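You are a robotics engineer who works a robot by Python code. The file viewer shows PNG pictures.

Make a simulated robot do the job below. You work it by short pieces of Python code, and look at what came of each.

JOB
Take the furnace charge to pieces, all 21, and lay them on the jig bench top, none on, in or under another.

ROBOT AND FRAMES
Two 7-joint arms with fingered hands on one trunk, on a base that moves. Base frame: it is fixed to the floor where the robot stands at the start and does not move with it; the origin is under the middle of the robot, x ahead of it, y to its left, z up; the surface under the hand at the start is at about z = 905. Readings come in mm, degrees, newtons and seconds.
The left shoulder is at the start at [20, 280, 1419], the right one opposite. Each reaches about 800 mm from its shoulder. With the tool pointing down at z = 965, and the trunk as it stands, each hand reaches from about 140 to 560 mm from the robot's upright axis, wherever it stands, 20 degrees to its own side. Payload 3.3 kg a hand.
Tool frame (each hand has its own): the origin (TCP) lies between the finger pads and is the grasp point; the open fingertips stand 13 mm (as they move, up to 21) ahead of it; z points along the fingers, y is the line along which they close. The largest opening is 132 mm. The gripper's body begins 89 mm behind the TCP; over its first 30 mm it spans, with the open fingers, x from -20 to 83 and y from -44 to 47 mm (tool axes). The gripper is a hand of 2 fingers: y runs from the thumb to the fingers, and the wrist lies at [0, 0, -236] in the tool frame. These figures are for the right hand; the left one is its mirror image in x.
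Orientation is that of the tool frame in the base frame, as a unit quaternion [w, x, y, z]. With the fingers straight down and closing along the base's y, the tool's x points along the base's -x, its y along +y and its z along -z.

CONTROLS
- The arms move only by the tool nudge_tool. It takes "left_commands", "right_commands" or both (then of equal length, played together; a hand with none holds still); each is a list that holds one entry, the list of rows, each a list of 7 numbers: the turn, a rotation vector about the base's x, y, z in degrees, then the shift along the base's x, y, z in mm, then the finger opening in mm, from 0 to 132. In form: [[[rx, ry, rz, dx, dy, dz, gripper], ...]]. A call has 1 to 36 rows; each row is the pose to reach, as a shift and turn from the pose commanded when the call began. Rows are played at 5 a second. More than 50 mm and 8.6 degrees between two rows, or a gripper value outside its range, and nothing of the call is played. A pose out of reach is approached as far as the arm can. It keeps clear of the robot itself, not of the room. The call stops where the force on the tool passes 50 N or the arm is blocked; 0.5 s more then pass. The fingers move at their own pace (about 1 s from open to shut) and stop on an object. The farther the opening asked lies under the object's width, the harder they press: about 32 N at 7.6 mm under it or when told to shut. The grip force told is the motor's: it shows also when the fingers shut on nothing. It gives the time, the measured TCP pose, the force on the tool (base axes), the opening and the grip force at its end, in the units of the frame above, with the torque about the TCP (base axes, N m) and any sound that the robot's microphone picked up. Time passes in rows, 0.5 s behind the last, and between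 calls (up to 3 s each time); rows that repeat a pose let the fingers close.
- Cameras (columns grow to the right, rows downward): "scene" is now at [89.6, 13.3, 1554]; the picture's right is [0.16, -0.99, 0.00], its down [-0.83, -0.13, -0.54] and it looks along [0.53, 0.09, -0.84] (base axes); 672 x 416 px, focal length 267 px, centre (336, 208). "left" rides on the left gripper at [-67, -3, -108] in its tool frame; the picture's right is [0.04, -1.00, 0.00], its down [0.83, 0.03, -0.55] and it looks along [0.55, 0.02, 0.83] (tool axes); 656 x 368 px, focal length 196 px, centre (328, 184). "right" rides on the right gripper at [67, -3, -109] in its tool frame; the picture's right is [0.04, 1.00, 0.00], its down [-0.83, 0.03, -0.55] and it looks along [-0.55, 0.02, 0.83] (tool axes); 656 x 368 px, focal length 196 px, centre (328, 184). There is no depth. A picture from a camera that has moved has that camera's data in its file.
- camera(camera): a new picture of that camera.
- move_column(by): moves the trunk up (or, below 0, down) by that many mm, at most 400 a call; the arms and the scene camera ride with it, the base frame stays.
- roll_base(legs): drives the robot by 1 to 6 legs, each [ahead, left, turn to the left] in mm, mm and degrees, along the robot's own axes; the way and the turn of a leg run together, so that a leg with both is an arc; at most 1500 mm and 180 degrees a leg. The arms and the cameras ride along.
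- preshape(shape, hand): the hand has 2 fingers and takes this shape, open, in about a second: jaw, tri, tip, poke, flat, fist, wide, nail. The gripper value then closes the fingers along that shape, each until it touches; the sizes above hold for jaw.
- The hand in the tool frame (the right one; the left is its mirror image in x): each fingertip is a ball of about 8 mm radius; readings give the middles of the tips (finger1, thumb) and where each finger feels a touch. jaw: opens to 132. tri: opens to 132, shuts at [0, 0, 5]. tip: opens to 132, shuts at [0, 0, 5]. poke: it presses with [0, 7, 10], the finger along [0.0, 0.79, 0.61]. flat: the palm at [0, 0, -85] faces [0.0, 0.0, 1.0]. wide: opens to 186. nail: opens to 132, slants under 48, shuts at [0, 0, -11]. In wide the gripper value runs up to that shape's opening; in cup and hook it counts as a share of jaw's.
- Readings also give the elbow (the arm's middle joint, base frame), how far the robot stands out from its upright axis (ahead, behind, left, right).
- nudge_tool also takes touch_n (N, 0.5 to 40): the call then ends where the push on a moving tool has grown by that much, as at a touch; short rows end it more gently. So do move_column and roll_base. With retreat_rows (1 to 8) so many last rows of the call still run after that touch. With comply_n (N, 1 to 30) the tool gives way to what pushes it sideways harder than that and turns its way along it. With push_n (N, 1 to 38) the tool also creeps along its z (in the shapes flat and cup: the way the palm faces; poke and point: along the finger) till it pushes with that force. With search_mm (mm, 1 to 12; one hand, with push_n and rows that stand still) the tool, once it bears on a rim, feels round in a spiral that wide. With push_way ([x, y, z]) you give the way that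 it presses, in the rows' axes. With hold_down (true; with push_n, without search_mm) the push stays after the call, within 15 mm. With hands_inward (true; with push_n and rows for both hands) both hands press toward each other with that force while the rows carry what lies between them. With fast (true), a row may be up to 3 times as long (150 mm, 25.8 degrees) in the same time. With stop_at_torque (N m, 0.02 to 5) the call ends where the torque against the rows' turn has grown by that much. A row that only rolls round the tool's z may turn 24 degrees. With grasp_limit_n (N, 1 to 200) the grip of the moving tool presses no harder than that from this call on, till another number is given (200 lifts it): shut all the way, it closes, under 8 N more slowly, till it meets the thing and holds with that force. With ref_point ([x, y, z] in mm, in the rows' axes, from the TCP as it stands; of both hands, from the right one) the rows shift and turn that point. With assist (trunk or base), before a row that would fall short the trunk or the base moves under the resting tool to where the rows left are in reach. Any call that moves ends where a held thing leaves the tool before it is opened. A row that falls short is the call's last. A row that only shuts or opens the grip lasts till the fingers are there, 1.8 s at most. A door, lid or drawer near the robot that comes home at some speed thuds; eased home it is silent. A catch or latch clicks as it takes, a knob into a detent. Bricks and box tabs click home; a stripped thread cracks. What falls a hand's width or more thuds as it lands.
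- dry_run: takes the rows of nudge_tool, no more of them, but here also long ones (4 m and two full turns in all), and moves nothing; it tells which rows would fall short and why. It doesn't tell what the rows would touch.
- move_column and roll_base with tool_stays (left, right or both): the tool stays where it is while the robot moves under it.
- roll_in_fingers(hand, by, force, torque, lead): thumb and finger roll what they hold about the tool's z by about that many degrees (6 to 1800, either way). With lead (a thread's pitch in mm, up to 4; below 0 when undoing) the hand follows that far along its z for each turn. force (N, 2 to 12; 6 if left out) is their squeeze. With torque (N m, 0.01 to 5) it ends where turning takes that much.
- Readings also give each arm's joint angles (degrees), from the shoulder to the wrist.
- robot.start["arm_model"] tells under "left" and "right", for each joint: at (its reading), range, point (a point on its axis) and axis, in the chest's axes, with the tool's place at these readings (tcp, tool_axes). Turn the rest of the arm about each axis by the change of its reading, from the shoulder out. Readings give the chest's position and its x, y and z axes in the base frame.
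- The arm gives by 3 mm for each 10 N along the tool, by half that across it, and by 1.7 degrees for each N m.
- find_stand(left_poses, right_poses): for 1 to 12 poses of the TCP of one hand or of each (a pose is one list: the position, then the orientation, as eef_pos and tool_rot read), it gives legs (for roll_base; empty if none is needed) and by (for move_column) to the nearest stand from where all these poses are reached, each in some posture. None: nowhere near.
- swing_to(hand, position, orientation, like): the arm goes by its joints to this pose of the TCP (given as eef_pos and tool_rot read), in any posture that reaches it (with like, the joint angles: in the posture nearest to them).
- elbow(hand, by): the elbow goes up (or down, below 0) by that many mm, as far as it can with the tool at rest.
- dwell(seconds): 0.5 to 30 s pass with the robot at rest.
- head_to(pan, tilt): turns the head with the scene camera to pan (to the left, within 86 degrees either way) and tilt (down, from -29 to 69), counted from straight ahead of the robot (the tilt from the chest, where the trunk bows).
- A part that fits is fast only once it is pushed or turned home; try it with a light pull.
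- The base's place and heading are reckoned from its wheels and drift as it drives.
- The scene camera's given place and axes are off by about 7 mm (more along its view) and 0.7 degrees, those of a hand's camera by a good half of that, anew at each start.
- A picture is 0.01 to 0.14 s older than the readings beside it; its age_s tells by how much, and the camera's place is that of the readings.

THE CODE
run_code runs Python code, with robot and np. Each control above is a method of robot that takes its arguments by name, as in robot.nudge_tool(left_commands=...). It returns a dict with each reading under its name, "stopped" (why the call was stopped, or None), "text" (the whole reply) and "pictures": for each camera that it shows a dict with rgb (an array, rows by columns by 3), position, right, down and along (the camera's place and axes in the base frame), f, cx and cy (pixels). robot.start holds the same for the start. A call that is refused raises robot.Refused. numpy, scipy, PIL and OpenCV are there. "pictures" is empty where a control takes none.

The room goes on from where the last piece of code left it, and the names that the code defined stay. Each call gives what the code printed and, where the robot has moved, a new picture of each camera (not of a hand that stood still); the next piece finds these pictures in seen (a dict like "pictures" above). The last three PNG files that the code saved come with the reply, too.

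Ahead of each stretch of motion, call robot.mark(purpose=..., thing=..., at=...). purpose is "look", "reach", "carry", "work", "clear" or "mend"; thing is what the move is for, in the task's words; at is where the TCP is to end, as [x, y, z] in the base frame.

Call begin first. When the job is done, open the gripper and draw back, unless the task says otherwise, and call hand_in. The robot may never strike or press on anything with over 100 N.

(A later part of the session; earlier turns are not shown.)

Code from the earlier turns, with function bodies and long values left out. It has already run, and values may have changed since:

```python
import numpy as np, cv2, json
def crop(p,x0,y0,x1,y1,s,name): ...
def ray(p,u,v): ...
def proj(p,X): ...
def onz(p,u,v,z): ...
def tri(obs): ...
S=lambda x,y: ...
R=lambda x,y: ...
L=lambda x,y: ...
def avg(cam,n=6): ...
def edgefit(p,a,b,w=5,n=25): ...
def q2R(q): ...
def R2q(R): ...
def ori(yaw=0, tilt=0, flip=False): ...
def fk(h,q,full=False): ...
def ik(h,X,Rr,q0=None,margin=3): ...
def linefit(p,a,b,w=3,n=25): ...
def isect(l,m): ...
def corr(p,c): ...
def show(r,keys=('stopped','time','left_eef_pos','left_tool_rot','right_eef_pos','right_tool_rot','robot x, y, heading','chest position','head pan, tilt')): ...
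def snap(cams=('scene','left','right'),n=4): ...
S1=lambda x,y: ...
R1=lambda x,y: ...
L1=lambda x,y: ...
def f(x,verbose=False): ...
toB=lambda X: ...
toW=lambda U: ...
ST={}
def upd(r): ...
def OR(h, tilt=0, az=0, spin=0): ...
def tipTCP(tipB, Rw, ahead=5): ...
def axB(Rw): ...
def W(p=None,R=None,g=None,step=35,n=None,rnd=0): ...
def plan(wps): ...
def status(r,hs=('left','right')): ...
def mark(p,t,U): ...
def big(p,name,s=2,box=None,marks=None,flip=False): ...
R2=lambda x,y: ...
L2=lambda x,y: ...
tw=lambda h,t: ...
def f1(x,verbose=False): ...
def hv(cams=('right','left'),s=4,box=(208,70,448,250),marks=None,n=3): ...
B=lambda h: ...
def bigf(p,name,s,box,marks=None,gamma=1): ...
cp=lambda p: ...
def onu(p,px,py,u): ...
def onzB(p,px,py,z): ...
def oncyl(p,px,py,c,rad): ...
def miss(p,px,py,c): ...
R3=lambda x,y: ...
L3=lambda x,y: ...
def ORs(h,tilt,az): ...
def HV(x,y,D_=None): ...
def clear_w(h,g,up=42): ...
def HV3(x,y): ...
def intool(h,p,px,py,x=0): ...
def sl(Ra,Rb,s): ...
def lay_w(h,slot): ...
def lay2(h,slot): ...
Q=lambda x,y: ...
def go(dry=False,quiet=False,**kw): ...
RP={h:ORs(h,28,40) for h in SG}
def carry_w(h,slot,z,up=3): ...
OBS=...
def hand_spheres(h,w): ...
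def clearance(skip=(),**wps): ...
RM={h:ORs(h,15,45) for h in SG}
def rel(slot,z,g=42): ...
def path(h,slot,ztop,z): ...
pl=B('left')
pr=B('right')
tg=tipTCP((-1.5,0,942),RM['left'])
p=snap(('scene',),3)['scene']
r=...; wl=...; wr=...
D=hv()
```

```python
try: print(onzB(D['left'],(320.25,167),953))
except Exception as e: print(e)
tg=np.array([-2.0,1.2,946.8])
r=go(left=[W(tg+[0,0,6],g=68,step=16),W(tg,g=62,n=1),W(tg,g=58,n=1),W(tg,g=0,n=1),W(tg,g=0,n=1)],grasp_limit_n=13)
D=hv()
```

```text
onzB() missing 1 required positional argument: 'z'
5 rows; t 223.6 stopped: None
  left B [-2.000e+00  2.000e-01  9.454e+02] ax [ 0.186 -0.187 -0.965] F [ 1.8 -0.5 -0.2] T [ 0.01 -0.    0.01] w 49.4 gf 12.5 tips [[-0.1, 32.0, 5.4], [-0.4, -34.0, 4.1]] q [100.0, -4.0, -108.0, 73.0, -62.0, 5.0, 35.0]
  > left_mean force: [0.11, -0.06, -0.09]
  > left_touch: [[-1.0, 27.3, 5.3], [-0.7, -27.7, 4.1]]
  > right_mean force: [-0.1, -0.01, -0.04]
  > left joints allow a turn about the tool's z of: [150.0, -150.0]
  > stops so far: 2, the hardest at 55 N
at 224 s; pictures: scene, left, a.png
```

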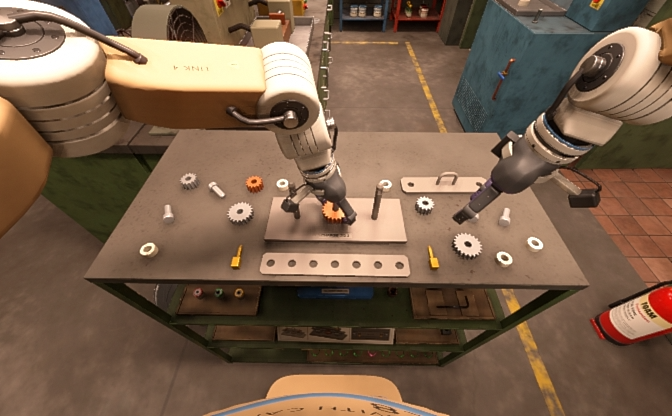

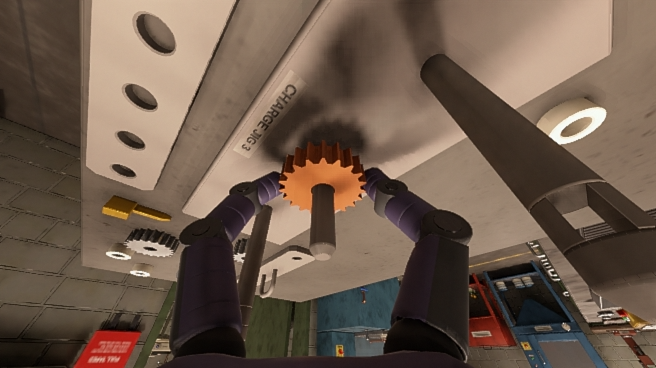

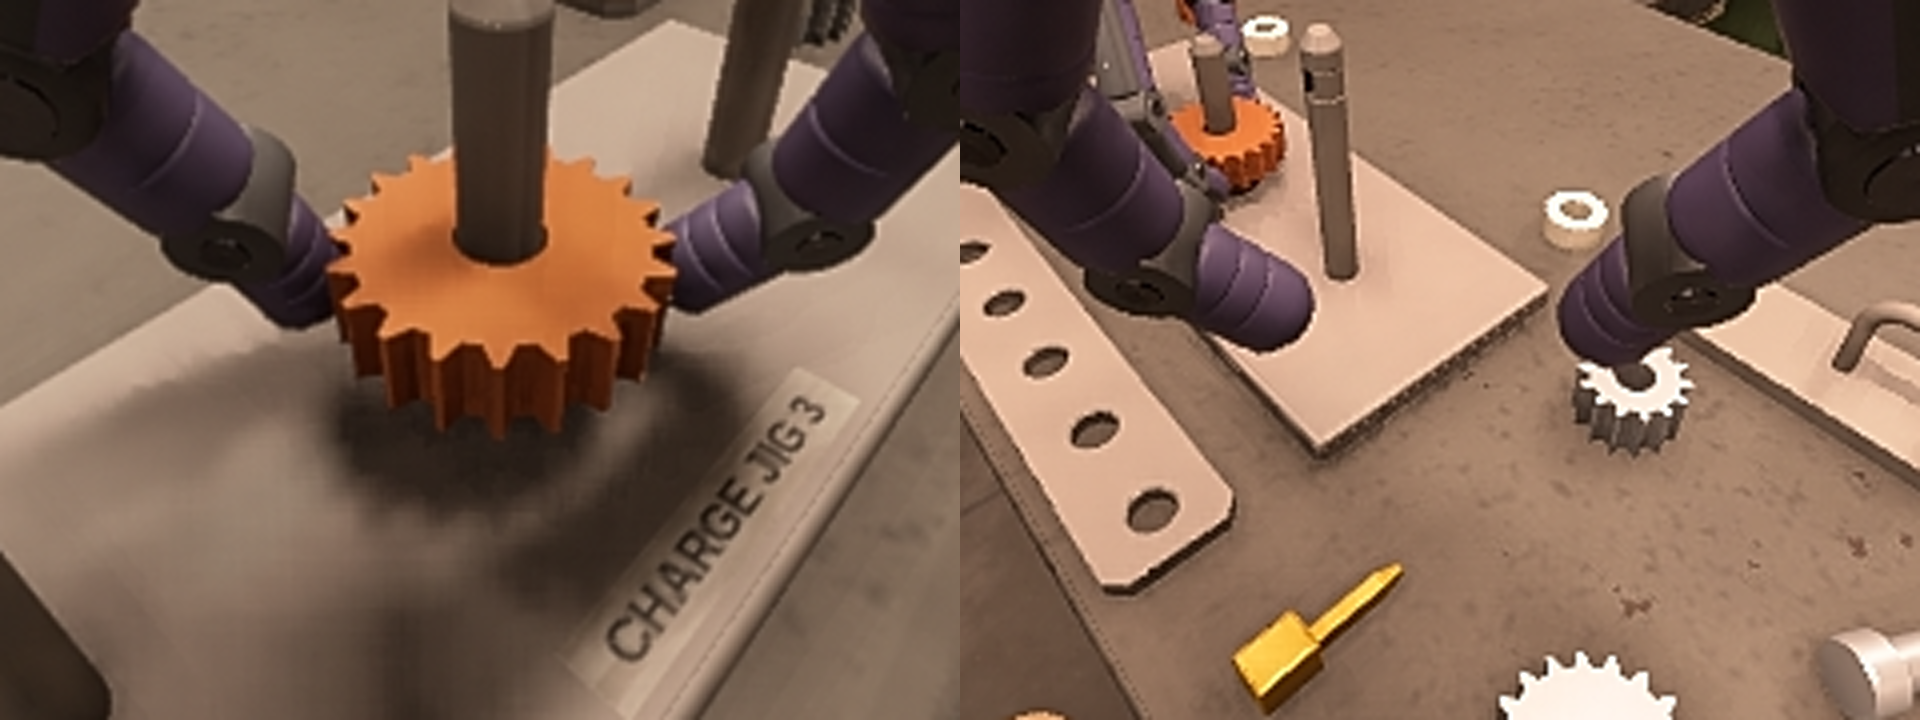

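```python
OBS['ringM2']=(-1.7,0,14,935)
pl=B('left');pr=B('right');print(pl,pr)
s=np.array([-55,292,918.6])
tr=tipTCP((-2,-0.5,931.5),RM['right']);print(tr)
wl=[W(pl+[0,0,8],step=4),W(pl+[0,0,72],step=13),W((-35,50,1056),step=28,rnd=1),W((-50,170,1045),step=32,rnd=1),W(s+[0,-6,45],step=32,rnd=1),W(s+[0,0,8],step=18),W(s,step=4)]
wr=[W(pr),W(pr),W(pr),W((-55,-160,1058),step=32,rnd=1),W((-18,-30,1055),step=32,rnd=1),W((-5,-3,1010),step=28,rnd=1),W(tr+[0,0,24],step=20)]
clearance(skip=('gearM','ringM2'),left=wl+[W(s,g=68),W(s+[0,0,42],g=68)])
clearance(skip=('gearM',),right=wr+[W(tr)])
go(dry=True,left=wl,right=wr)
c=plan(dict(left=wl,right=wr))
L_=np.array(c['left_commands'][0]);R_=np.array(c['right_commands'][0])
for a,b in zip(L_,R_):
    A=toB(ST['left']['p']+a[3:6]);Bb=toB(ST['right']['p']+b[3:6]);print(A.round(),Bb.round(),np.linalg.norm(A-Bb).round())
```

```text
[-2.01474846e+00  8.02425943e-01  9.46238174e+02] [ -75.32474795 -220.23972604 1051.88080064]
[ -2.91506351  -1.41506351 936.32962913]
clearance {'left': (np.float64(12.0), 'postL', 10, 17)}
clearance {'right': (np.float64(5.9), 'ringM2', 16, 0)}
25 rows; every row is in reach
[ -2.   1. 950.] [ -75. -220. 1052.] 254.0
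[ -2.   1. 954.] [ -75. -220. 1052.] 253.0
[ -2.   1. 967.] [ -75. -220. 1052.] 248.0
[ -2.   1. 980.] [ -75. -220. 1052.] 244.0
[ -2.   1. 993.] [ -75. -220. 1052.] 240.0
[-2.000e+00  1.000e+00  1.005e+03] [ -75. -220. 1052.] 237.0
[-2.000e+00  1.000e+00  1.018e+03] [ -75. -220. 1052.] 235.0
[ -13.   17. 1031.] [ -75. -220. 1052.] 246.0
[ -24.   34. 1043.] [ -75. -220. 1052.] 259.0
[ -33.   53. 1052.] [ -75. -220. 1052.] 277.0
[ -39.   80. 1053.] [ -70. -205. 1053.] 287.0
[ -42.  110. 1050.] [ -65. -190. 1055.] 301.0
[ -46.  140. 1048.] [ -60. -175. 1056.] 315.0
[ -49.  168. 1042.] [ -54. -157. 1057.] 326.0
[ -51.  193. 1029.] [ -48. -134. 1057.] 328.0
[ -52.  216. 1012.] [ -40. -108. 1057.] 328.0
[-53. 240. 996.] [ -33.  -82. 1056.] 328.0
[-54. 263. 980.] [ -25.  -56. 1056.] 329.0
[-55. 281. 965.] [ -19.  -34. 1051.] 329.0
[-55. 288. 951.] [ -14.  -21. 1040.] 324.0
[-55. 290. 939.] [  -9.  -12. 1025.] 317.0
[-55. 292. 927.] [  -6.   -5. 1010.] 312.0
[-55. 292. 924.] [ -4.  -2. 993.] 307.0
[-55. 292. 921.] [ -4.  -2. 977.] 304.0
[-55. 292. 919.] [ -3.  -1. 960.] 301.0
at 224 s; pictures: scene
```

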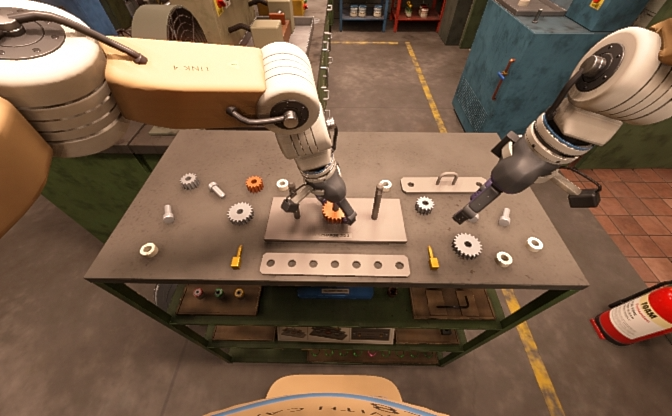

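```python
c=clearance(skip=('gearM','ringM2'),right=wr+[W(tr)])
wl[1]=W(pl+[0,0,76],step=13)
if c['right'][0]>8:
    mark('carry','middle copper gear',s)
    r=go(left=wl,right=wr)
    D=hv()
```

```text
clearance {'right': (np.float64(12.9), 'postM', 16, 0)}
26 rows; t 229.8 stopped: None
  left B [-55.2 294.2 919. ] ax [ 0.183 -0.185 -0.966] F [ 0.4 -1.   0.8] T [-0.12  0.09  0.04] w 49.5 gf 13.2 tips [[-0.1, 32.0, 5.4], [-0.4, -34.0, 4.1]] q [100.0, 52.0, -112.0, 111.0, -60.0, -3.0, 12.0]
  right B [-1.700e+00 -4.000e-01  9.589e+02] ax [ 0.179  0.182 -0.967] F [-0.4 -0.2  0.2] T [ 0.02  0.   -0.03] w 41.4 gf 0.1 tips [[0.2, 27.7, 4.8], [-0.3, -29.5, 5.2]] q [103.0, -3.0, -109.0, 76.0, -61.0, 8.0, 37.0]
  > left_touch: [[-1.9, 28.0, 6.2], [-0.6, -27.9, 3.2]]
  > left joints allow a turn about the tool's z of: [190.0, -160.0]
  > right joints allow a turn about the tool's z of: [150.0, -170.0]
  > stops so far: 2, the hardest at 55 N
at 230 s; pictures: scene, right, left, a.png
```

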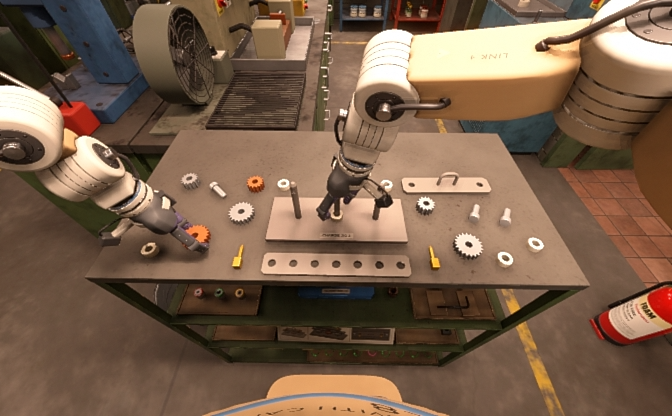

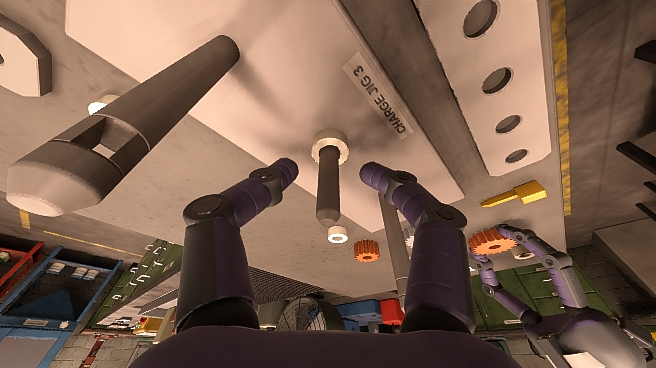

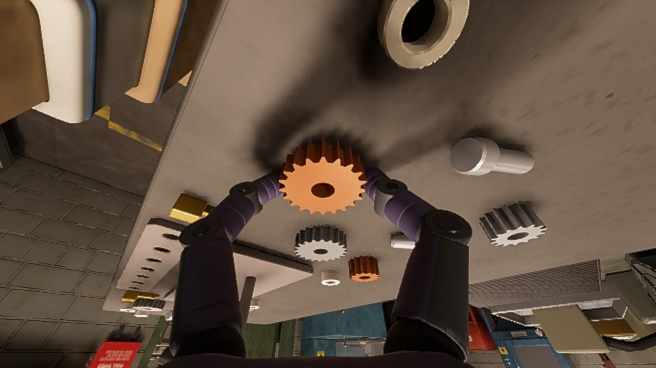

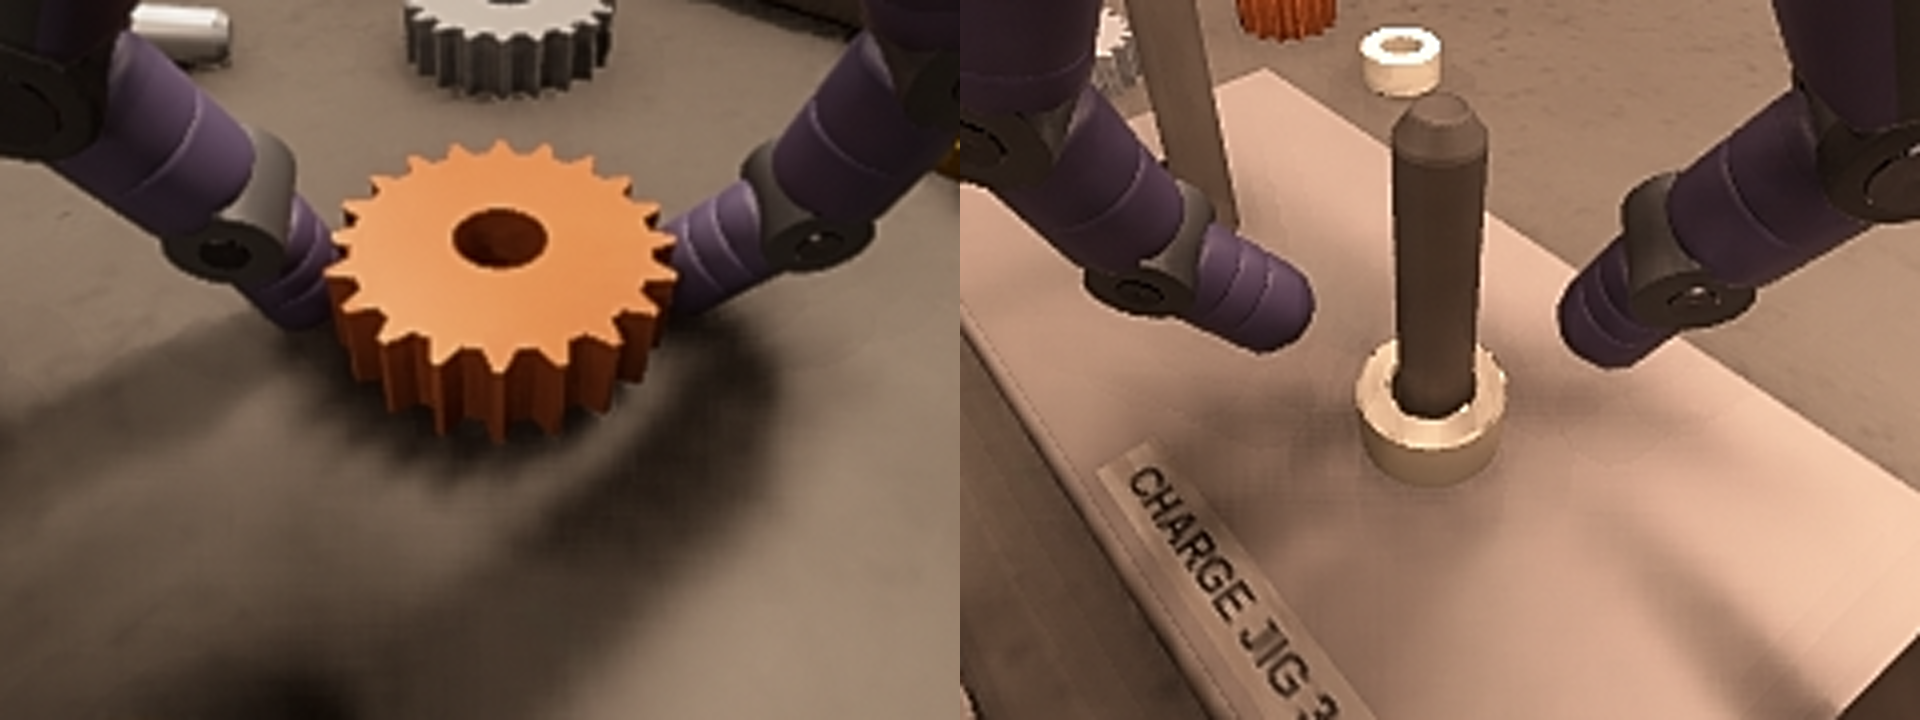

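```python
print(onzB(D['right'],330,152.5,937))
OBS['gearM']=(-54,292,27,921.5)
pl=B('left');pr=B('right')
tr=np.array([-3.3,-0.4,936.3])
wl=[W(pl,g=56,n=1),W(pl,g=68,n=1),W(pl+[0,0,15],g=68,n=1),W(pl+[0,0,45],g=68,n=1),W(pl+[-8,4,80],g=68,n=1),W(pl+[-20,10,115],g=68,n=1)]
wr=[W(tr+[0,0,10],g=40,n=1),W(tr+[0,0,3],g=40,n=1),W(tr,g=40,n=1),W(tr,g=32,n=1),W(tr,g=0,n=1),W(tr,g=0,n=1)]
go(dry=True,left=wl,right=wr)
mark('reach','middle lower spacer ring',tr)
r=go(left=wl,right=wr,grasp_limit_n=10)
D=hv()
```

```text
[-2.90e+00 -4.00e-01  9.37e+02]
8 rows; every row is in reach
8 rows; t 233.3 stopped: None
  left B [ -76.9  301.7 1036.4] ax [ 0.183 -0.182 -0.966] F [0.2 0.3 0.4] T [-0.   -0.01 -0.04] w 67.6 gf 0.1 tips [[-0.1, 42.4, 5.7], [0.2, -43.1, 3.2]] q [121.0, 56.0, -109.0, 120.0, -72.0, 13.0, 20.0]
  right B [-3.400e+00 -5.000e-01  9.369e+02] ax [ 0.179  0.182 -0.967] F [-0.3  0.8 -0.1] T [0.01 0.03 0.03] w 25.0 gf 10.1 tips [[-0.3, 19.2, 5.3], [-0.6, -20.7, 4.2]] q [100.0, -3.0, -110.0, 75.0, -60.0, 6.0, 36.0]
  > right_touch: [[-1.6, 13.2, 4.9], [-1.2, -15.2, 3.9]]
  > left joints allow a turn about the tool's z of: [190.0, -150.0]
  > right joints allow a turn about the tool's z of: [150.0, -230.0]
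  > stops so far: 2, the hardest at 55 N
at 233 s; pictures: scene, right, left, a.png
```

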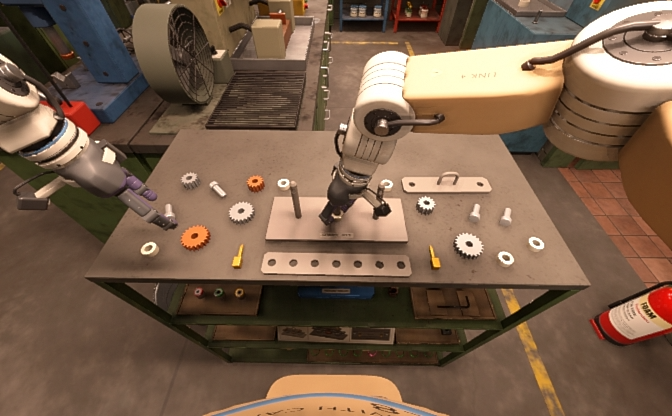

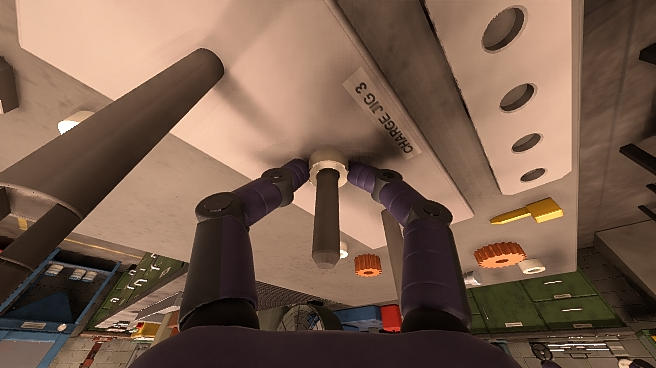

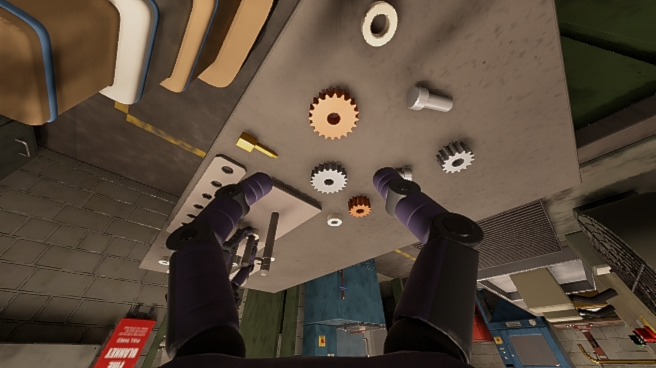

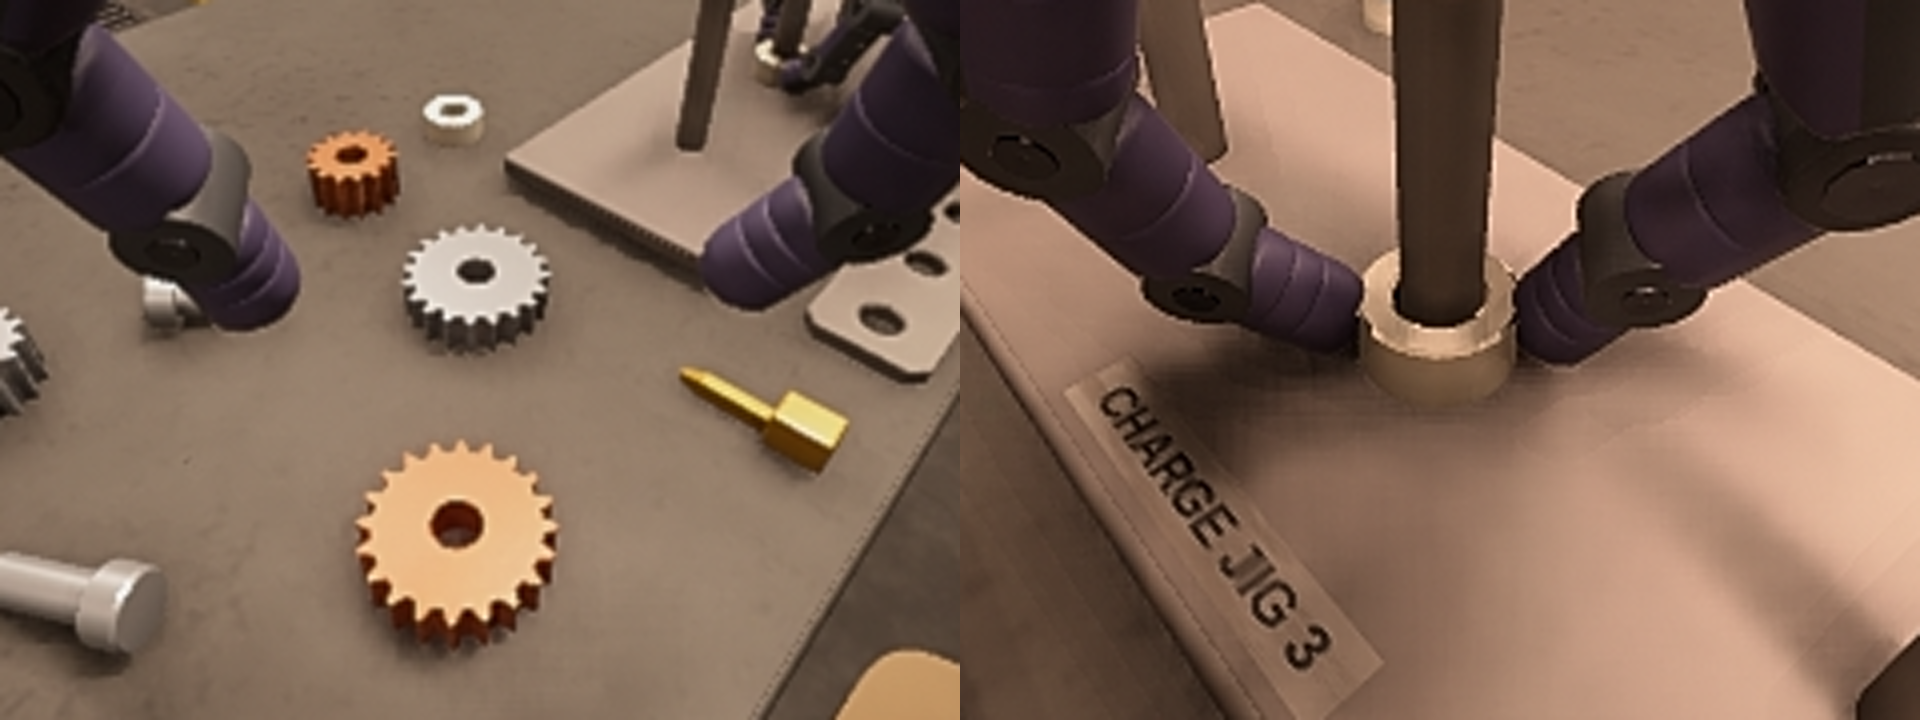

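```python
pr=B('right')
def pth(slot,z=920.3):
    s=np.r_[slot,z]
    if slot[0]>60: mid=[W(np.r_[(pr[:2]+s[:2])/2,1020],step=28,rnd=1)]
    else: mid=[W((-30,-50,1056),step=28,rnd=1),W((-25,-150,1048),step=32,rnd=1)]
    return [W(pr+[0,0,8],step=4),W(pr+[0,0,86],step=13)]+mid+[W(s+[0,0,45],step=32,rnd=1),W(s+[0,0,8],step=18),W(s,step=4)]
for slot in [(100,-10),(100,-40),(-12,-238),(-18,-225),(-22,-195),(-8,-245)]:
    print(slot,end=' ');clearance(skip=('ringM2',),right=pth(slot)+rel(slot,920));go(dry=True,right=pth(slot))
    print('  gaps',sorted([(round(np.hypot(slot[0]-u,slot[1]-v)-rr-14),k) for k,(u,v,rr,t) in OBS.items()])[:3])
```

```text
(100, -10) clearance {'right': (np.float64(3.5), 'postR', 21, 37)}
18 rows; right hand would fall short: row 13, 14, 15, 16, 17, 18 (row 13: the arm would meet the robot's body; short by 20.0 mm and 0.0 degrees; another posture of the arm reaches the last pose; with assist the robot looks for a place from which the rows are in reach)
  gaps [(74, 'ringM2'), (81, 'postM'), (87, 'ringR1')]
(100, -40) clearance {'right': (np.float64(4.6), 'postM', 1, 17)}
18 rows; every row is in reach
  gaps [(57, 'ringR1'), (81, 'ringM2'), (88, 'postM')]
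(-12, -238) clearance {'right': (np.float64(4.6), 'postM', 1, 17)}
24 rows; every row is in reach
  gaps [(24, 'gearR'), (24, 'pinionR'), (50, 'pRb1')]
(-18, -225) clearance {'right': (np.float64(4.6), 'postM', 1, 17)}
24 rows; every row is in reach
  gaps [(23, 'pinionR'), (27, 'gearR'), (45, 'cR3')]
(-22, -195) clearance {'right': (np.float64(4.6), 'postM', 1, 17)}
23 rows; every row is in reach
  gaps [(24, 'pinionR'), (33, 'cR3'), (49, 'gearR')]
(-8, -245) clearance {'right': (np.float64(4.6), 'postM', 1, 17)}
24 rows; every row is in reach
  gaps [(24, 'gearR'), (26, 'pinionR'), (42, 'pRb1')]
at 233 s; pictures: scene
```

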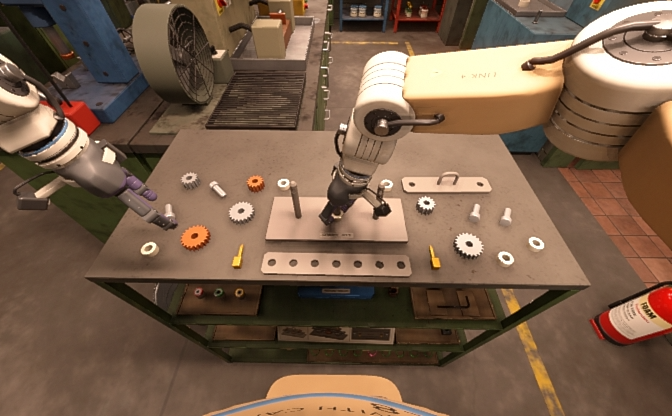

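```python
for slot in [(100,-40),(105,-60),(-12,-238),(-18,-225),(-20,-215)]:
    print(slot,end=' ');clearance(skip=('ringM2','postM'),right=pth(slot)+rel(slot,920));go(dry=True,right=pth(slot))
```

```text
(100, -40) clearance {'right': (np.float64(11.9), 'postR', 16, 37)}
18 rows; every row is in reach
(105, -60) clearance {'right': (np.float64(20.9), 'postR', 1, 32)}
19 rows; every row is in reach
(-12, -238) clearance {'right': (np.float64(14.6), 'postR', 12, 17)}
24 rows; every row is in reach
(-18, -225) clearance {'right': (np.float64(13.4), 'cR3', 26, 4)}
24 rows; every row is in reach
(-20, -215) clearance {'right': (np.float64(12.8), 'cR3', 26, 4)}
24 rows; every row is in reach
at 233 s; pictures: scene
```

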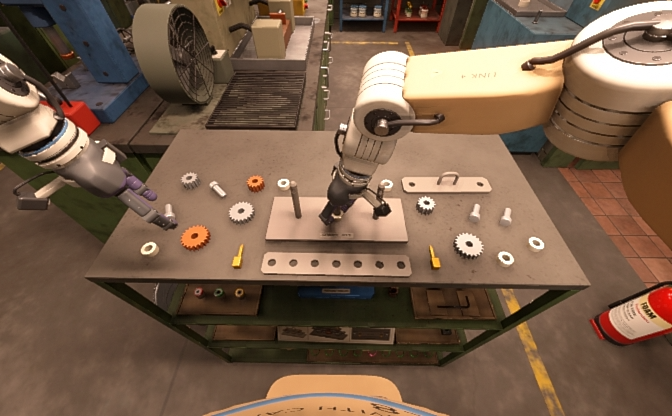

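```python
slot=(105,-62)
mark('carry','middle lower spacer ring',np.r_[slot,920])
r=go(right=pth(slot,920.5))
D=hv()
```

```text
19 rows; t 238.1 stopped: None
  right B [106.3 -62.2 920.7] ax [ 0.18   0.185 -0.966] F [-0.1  0.4  0.3] T [ 0.    0.01 -0.05] w 24.9 gf 9.9 tips [[-0.3, 19.2, 5.3], [-0.1, -20.7, 4.0]] q [94.0, -11.0, -127.0, 31.0, -53.0, 31.0, 12.0]
  > right_touch: [[-0.9, 13.3, 4.9], [-0.3, -14.8, 5.1]]
  > right joints allow a turn about the tool's z of: [50.0, -200.0]
  > stops so far: 2, the hardest at 55 N
at 238 s; pictures: scene, right, a.png
```

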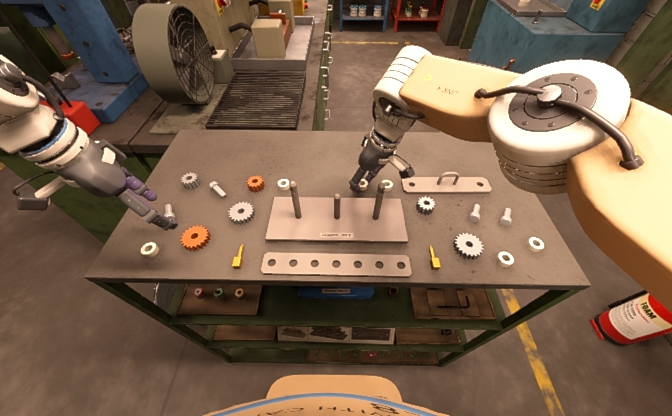

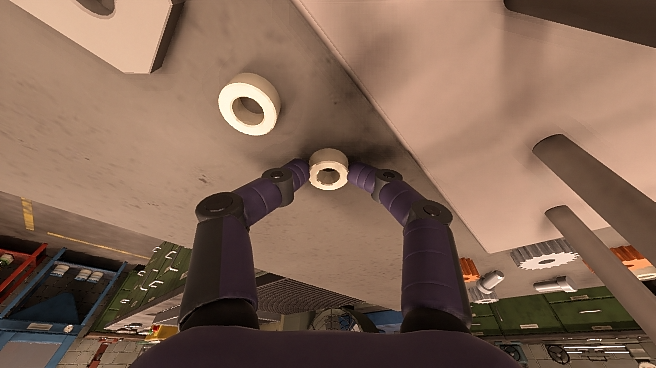

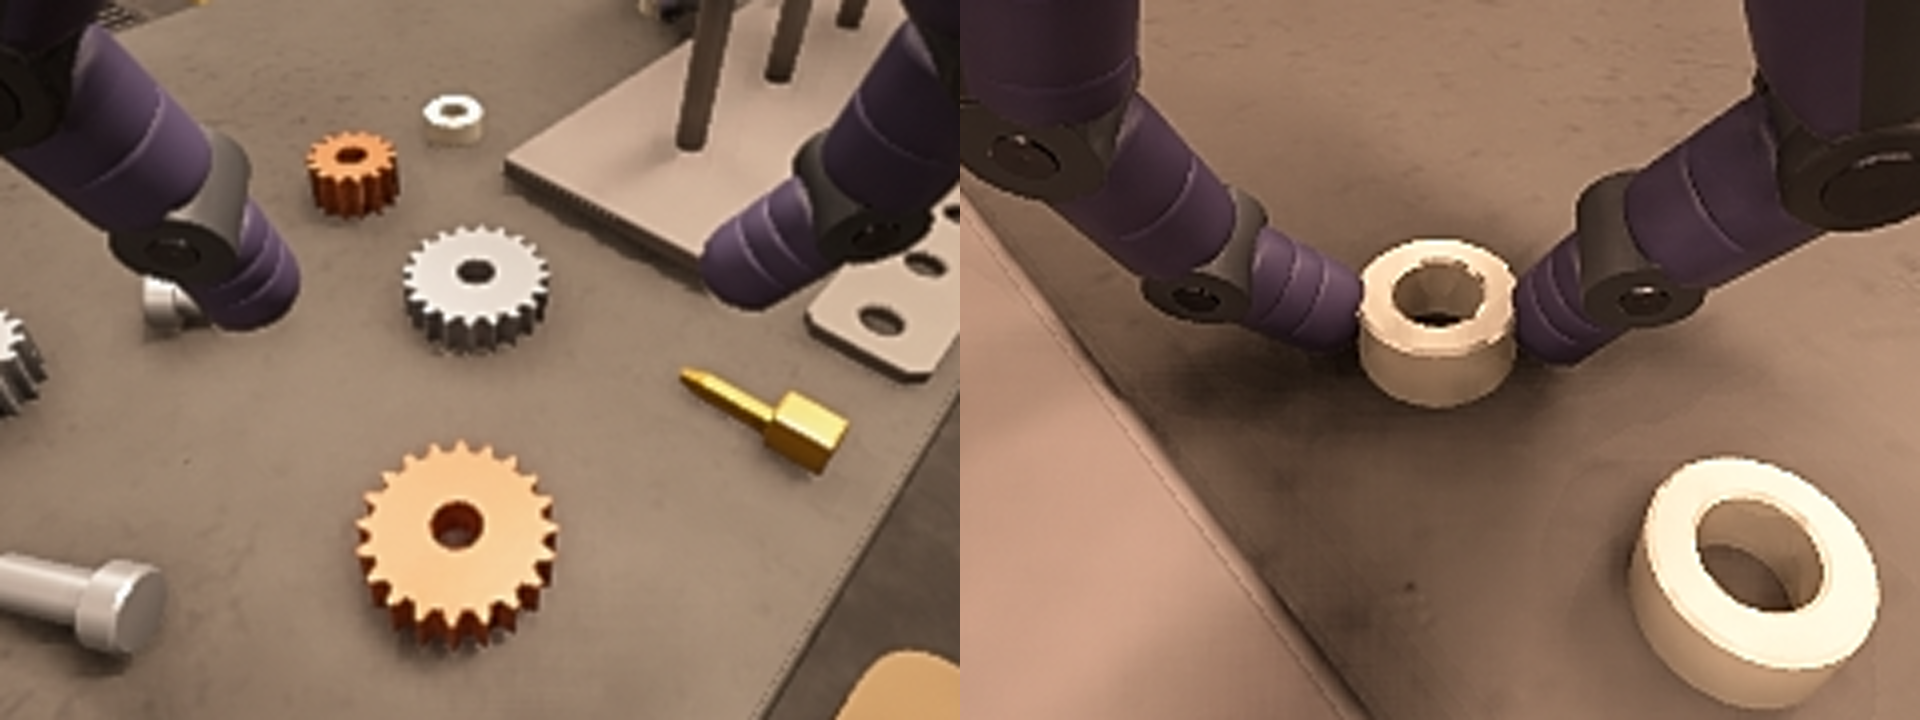

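```python
p=snap(('right',),5)['right'];bigf(p,'b.png',5,(440,0,656,280))
clearance(skip=('ringM2',),right=[W(B('right')-[0,0,1],g=42,n=2),W(B('right')+[0,0,45],g=42,step=22,rnd=1),W((75,-150,1050),g=42,rnd=1),W((-60,-290,1060),g=42)])
go(dry=True,right=[W(B('right')-[0,0,1],g=42,n=2),W(B('right')+[0,0,45],g=42,step=22,rnd=1),W((75,-150,1050),g=42,rnd=1),W((-60,-290,1060),g=42)])
```

```text
clearance {'right': (np.float64(19.7), 'ringR1', 2, 21)}
15 rows; every row is in reach
at 238 s; pictures: scene, b.png
```

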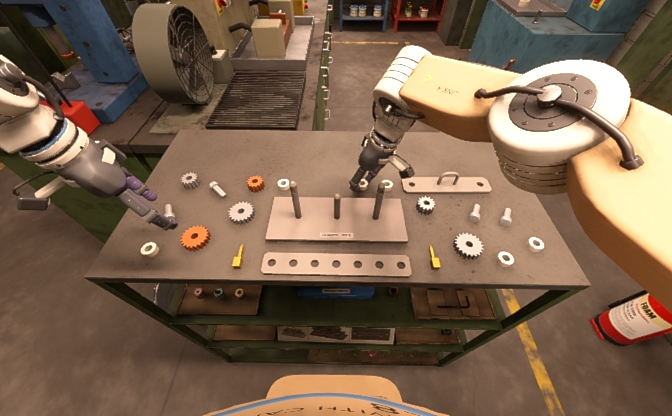

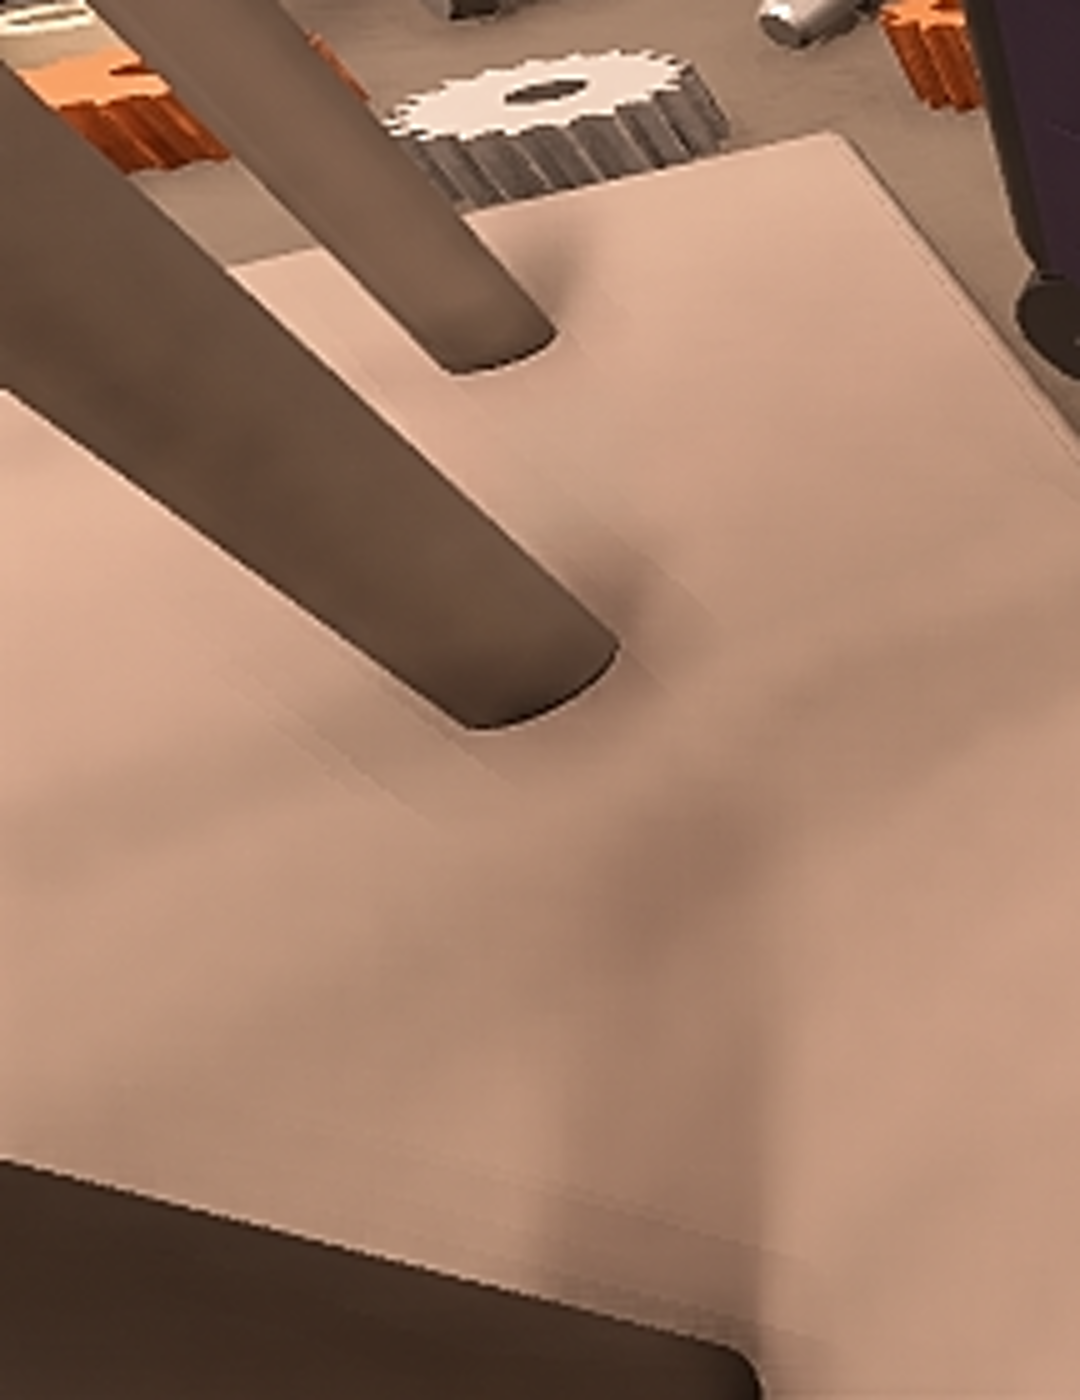

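```python
pr=B('right')
mark('clear','middle lower spacer ring',(-60,-290,1060))
r=go(right=[W(pr-[0,0,1],g=42,n=2),W(pr+[0,0,45],g=42,step=22,rnd=1),W((75,-150,1050),g=55,rnd=1),W((-60,-290,1060),g=68)])
D=snap(('scene','left','right'),5)
bigf(D['scene'],'a.png',3.6,(75,120,600,295))
bigf(D['left'],'b.png',2.5,(0,0,656,368))
bigf(D['right'],'c.png',2.5,(0,0,656,368))
```

```text
15 rows; t 242.8 stopped: None
  right B [ -59.2 -293.3 1059.1] ax [ 0.18   0.185 -0.966] F [ 0.2  0.1 -0.1] T [ 0.02 -0.04 -0.02] w 66.6 gf 0.0 tips [[0.1, 40.9, 5.4], [-0.5, -41.8, 4.3]] q [124.0, 53.0, -110.0, 114.0, -74.0, 17.0, 18.0]
  > right joints allow a turn about the tool's z of: [150.0, -190.0]
  > stops so far: 2, the hardest at 55 N
at 243 s; pictures: scene, right, a.png, b.png, c.png
```

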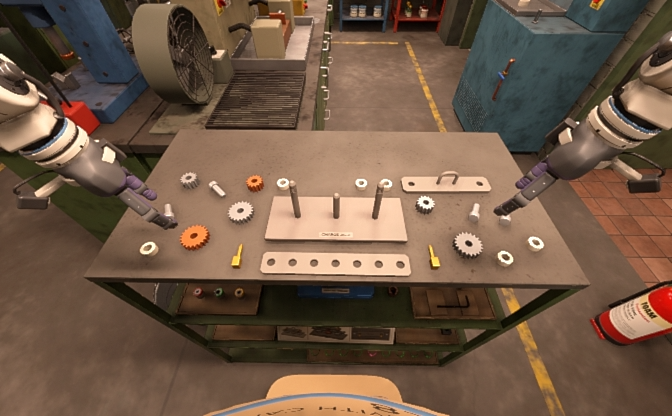

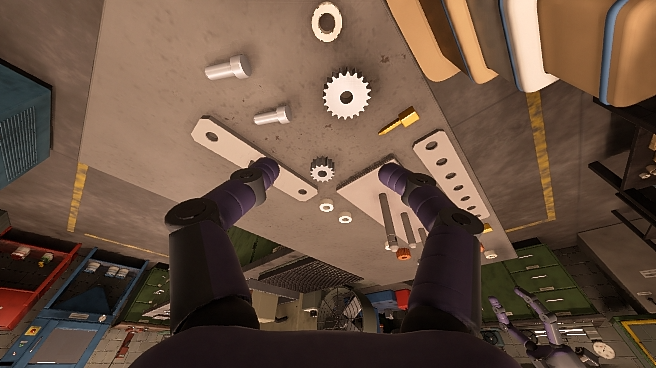

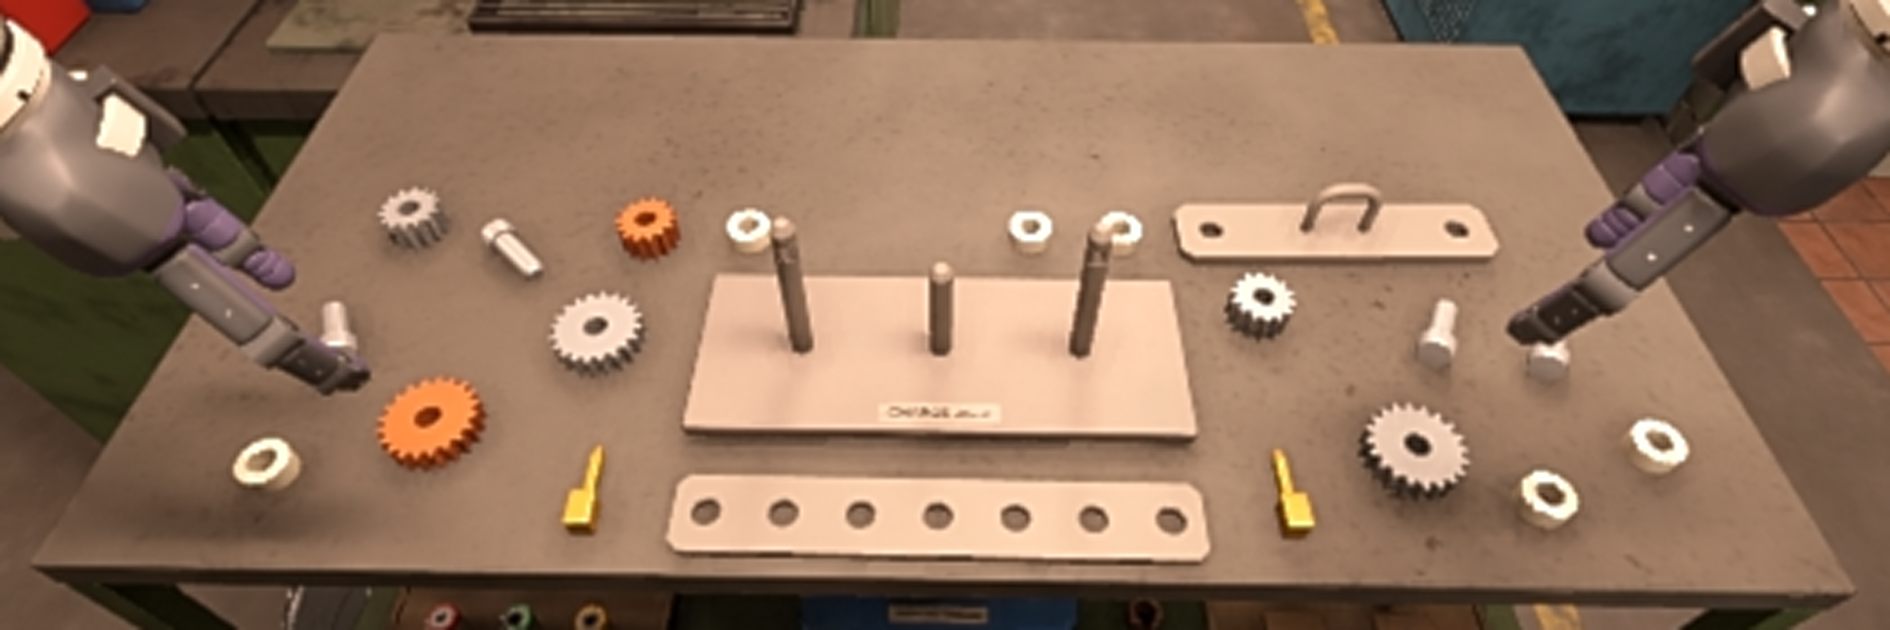

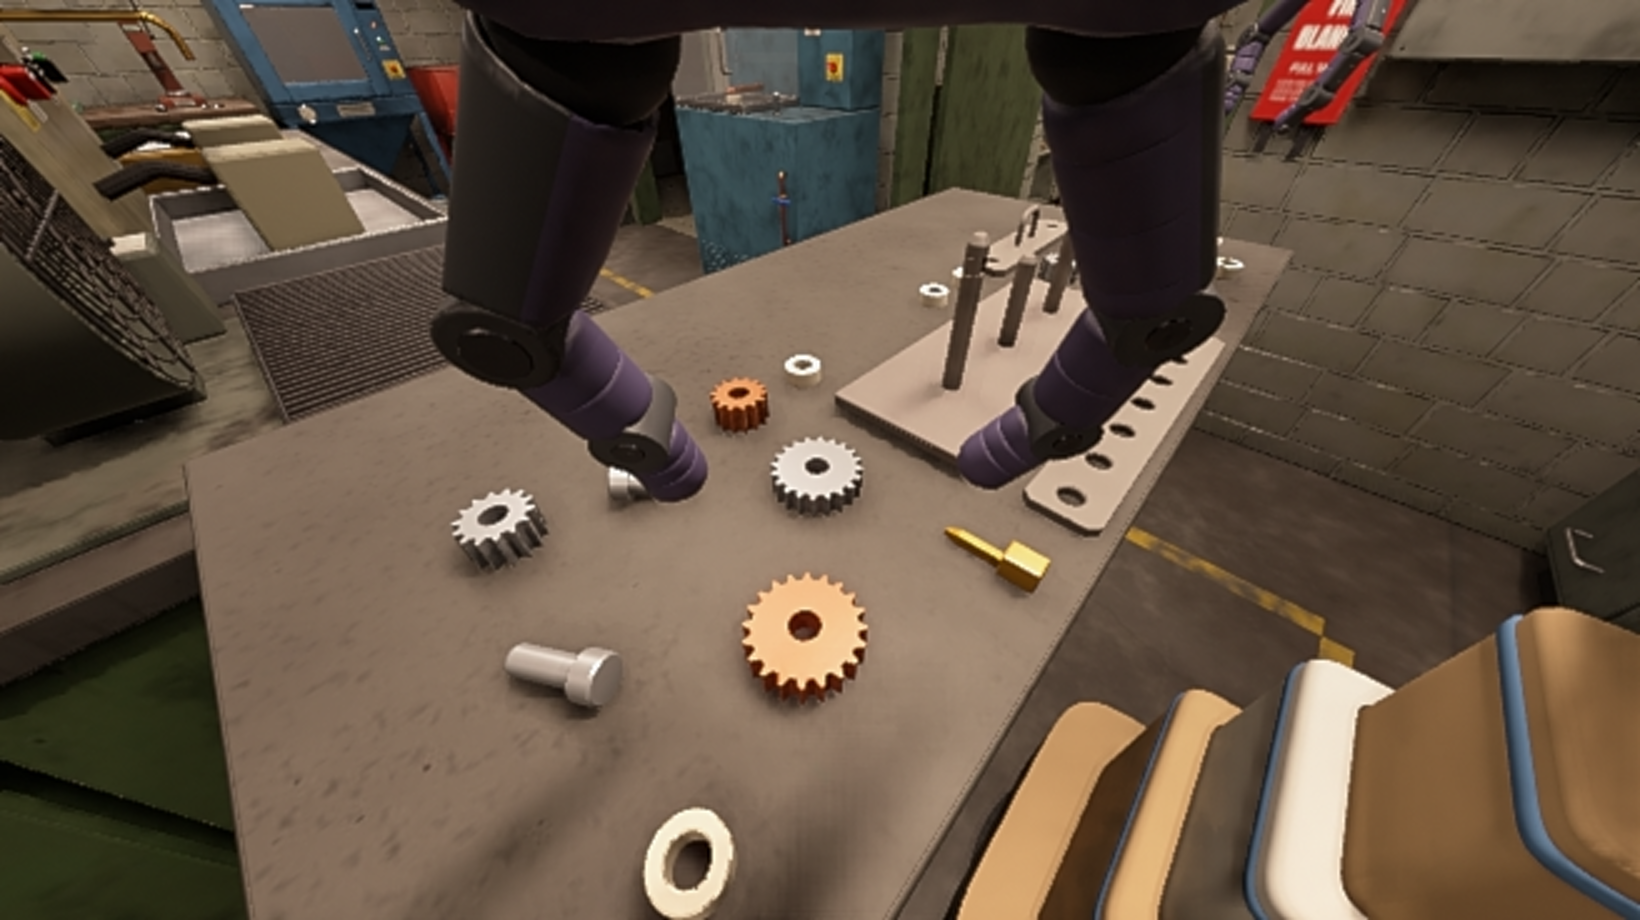

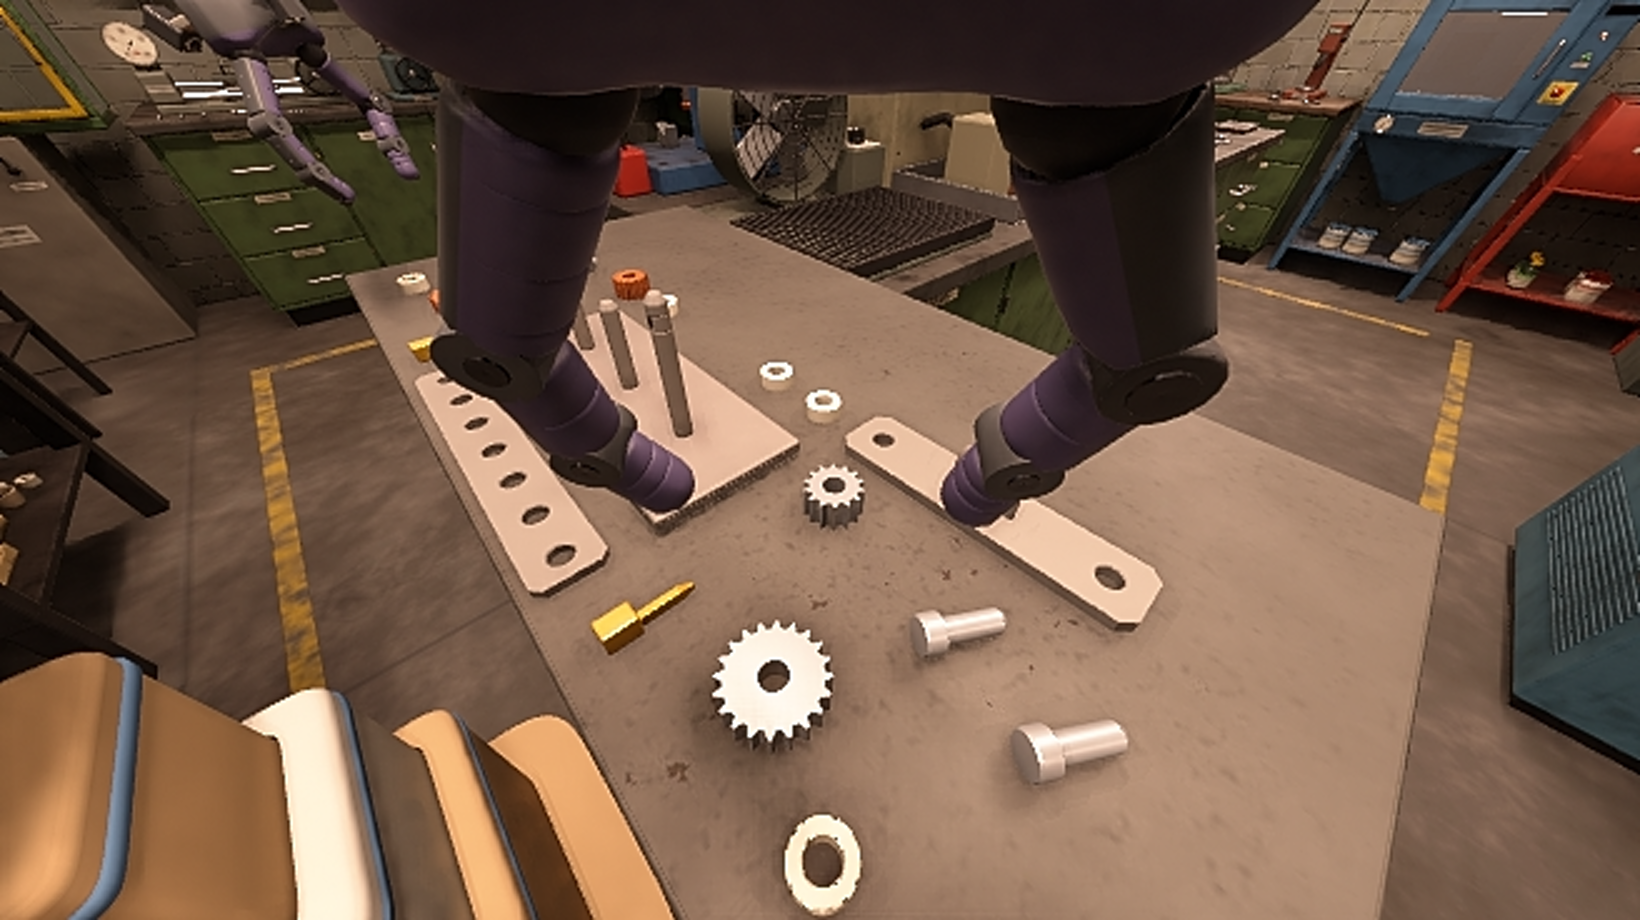

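Request:
hand_in()

```text
Handed in.
```

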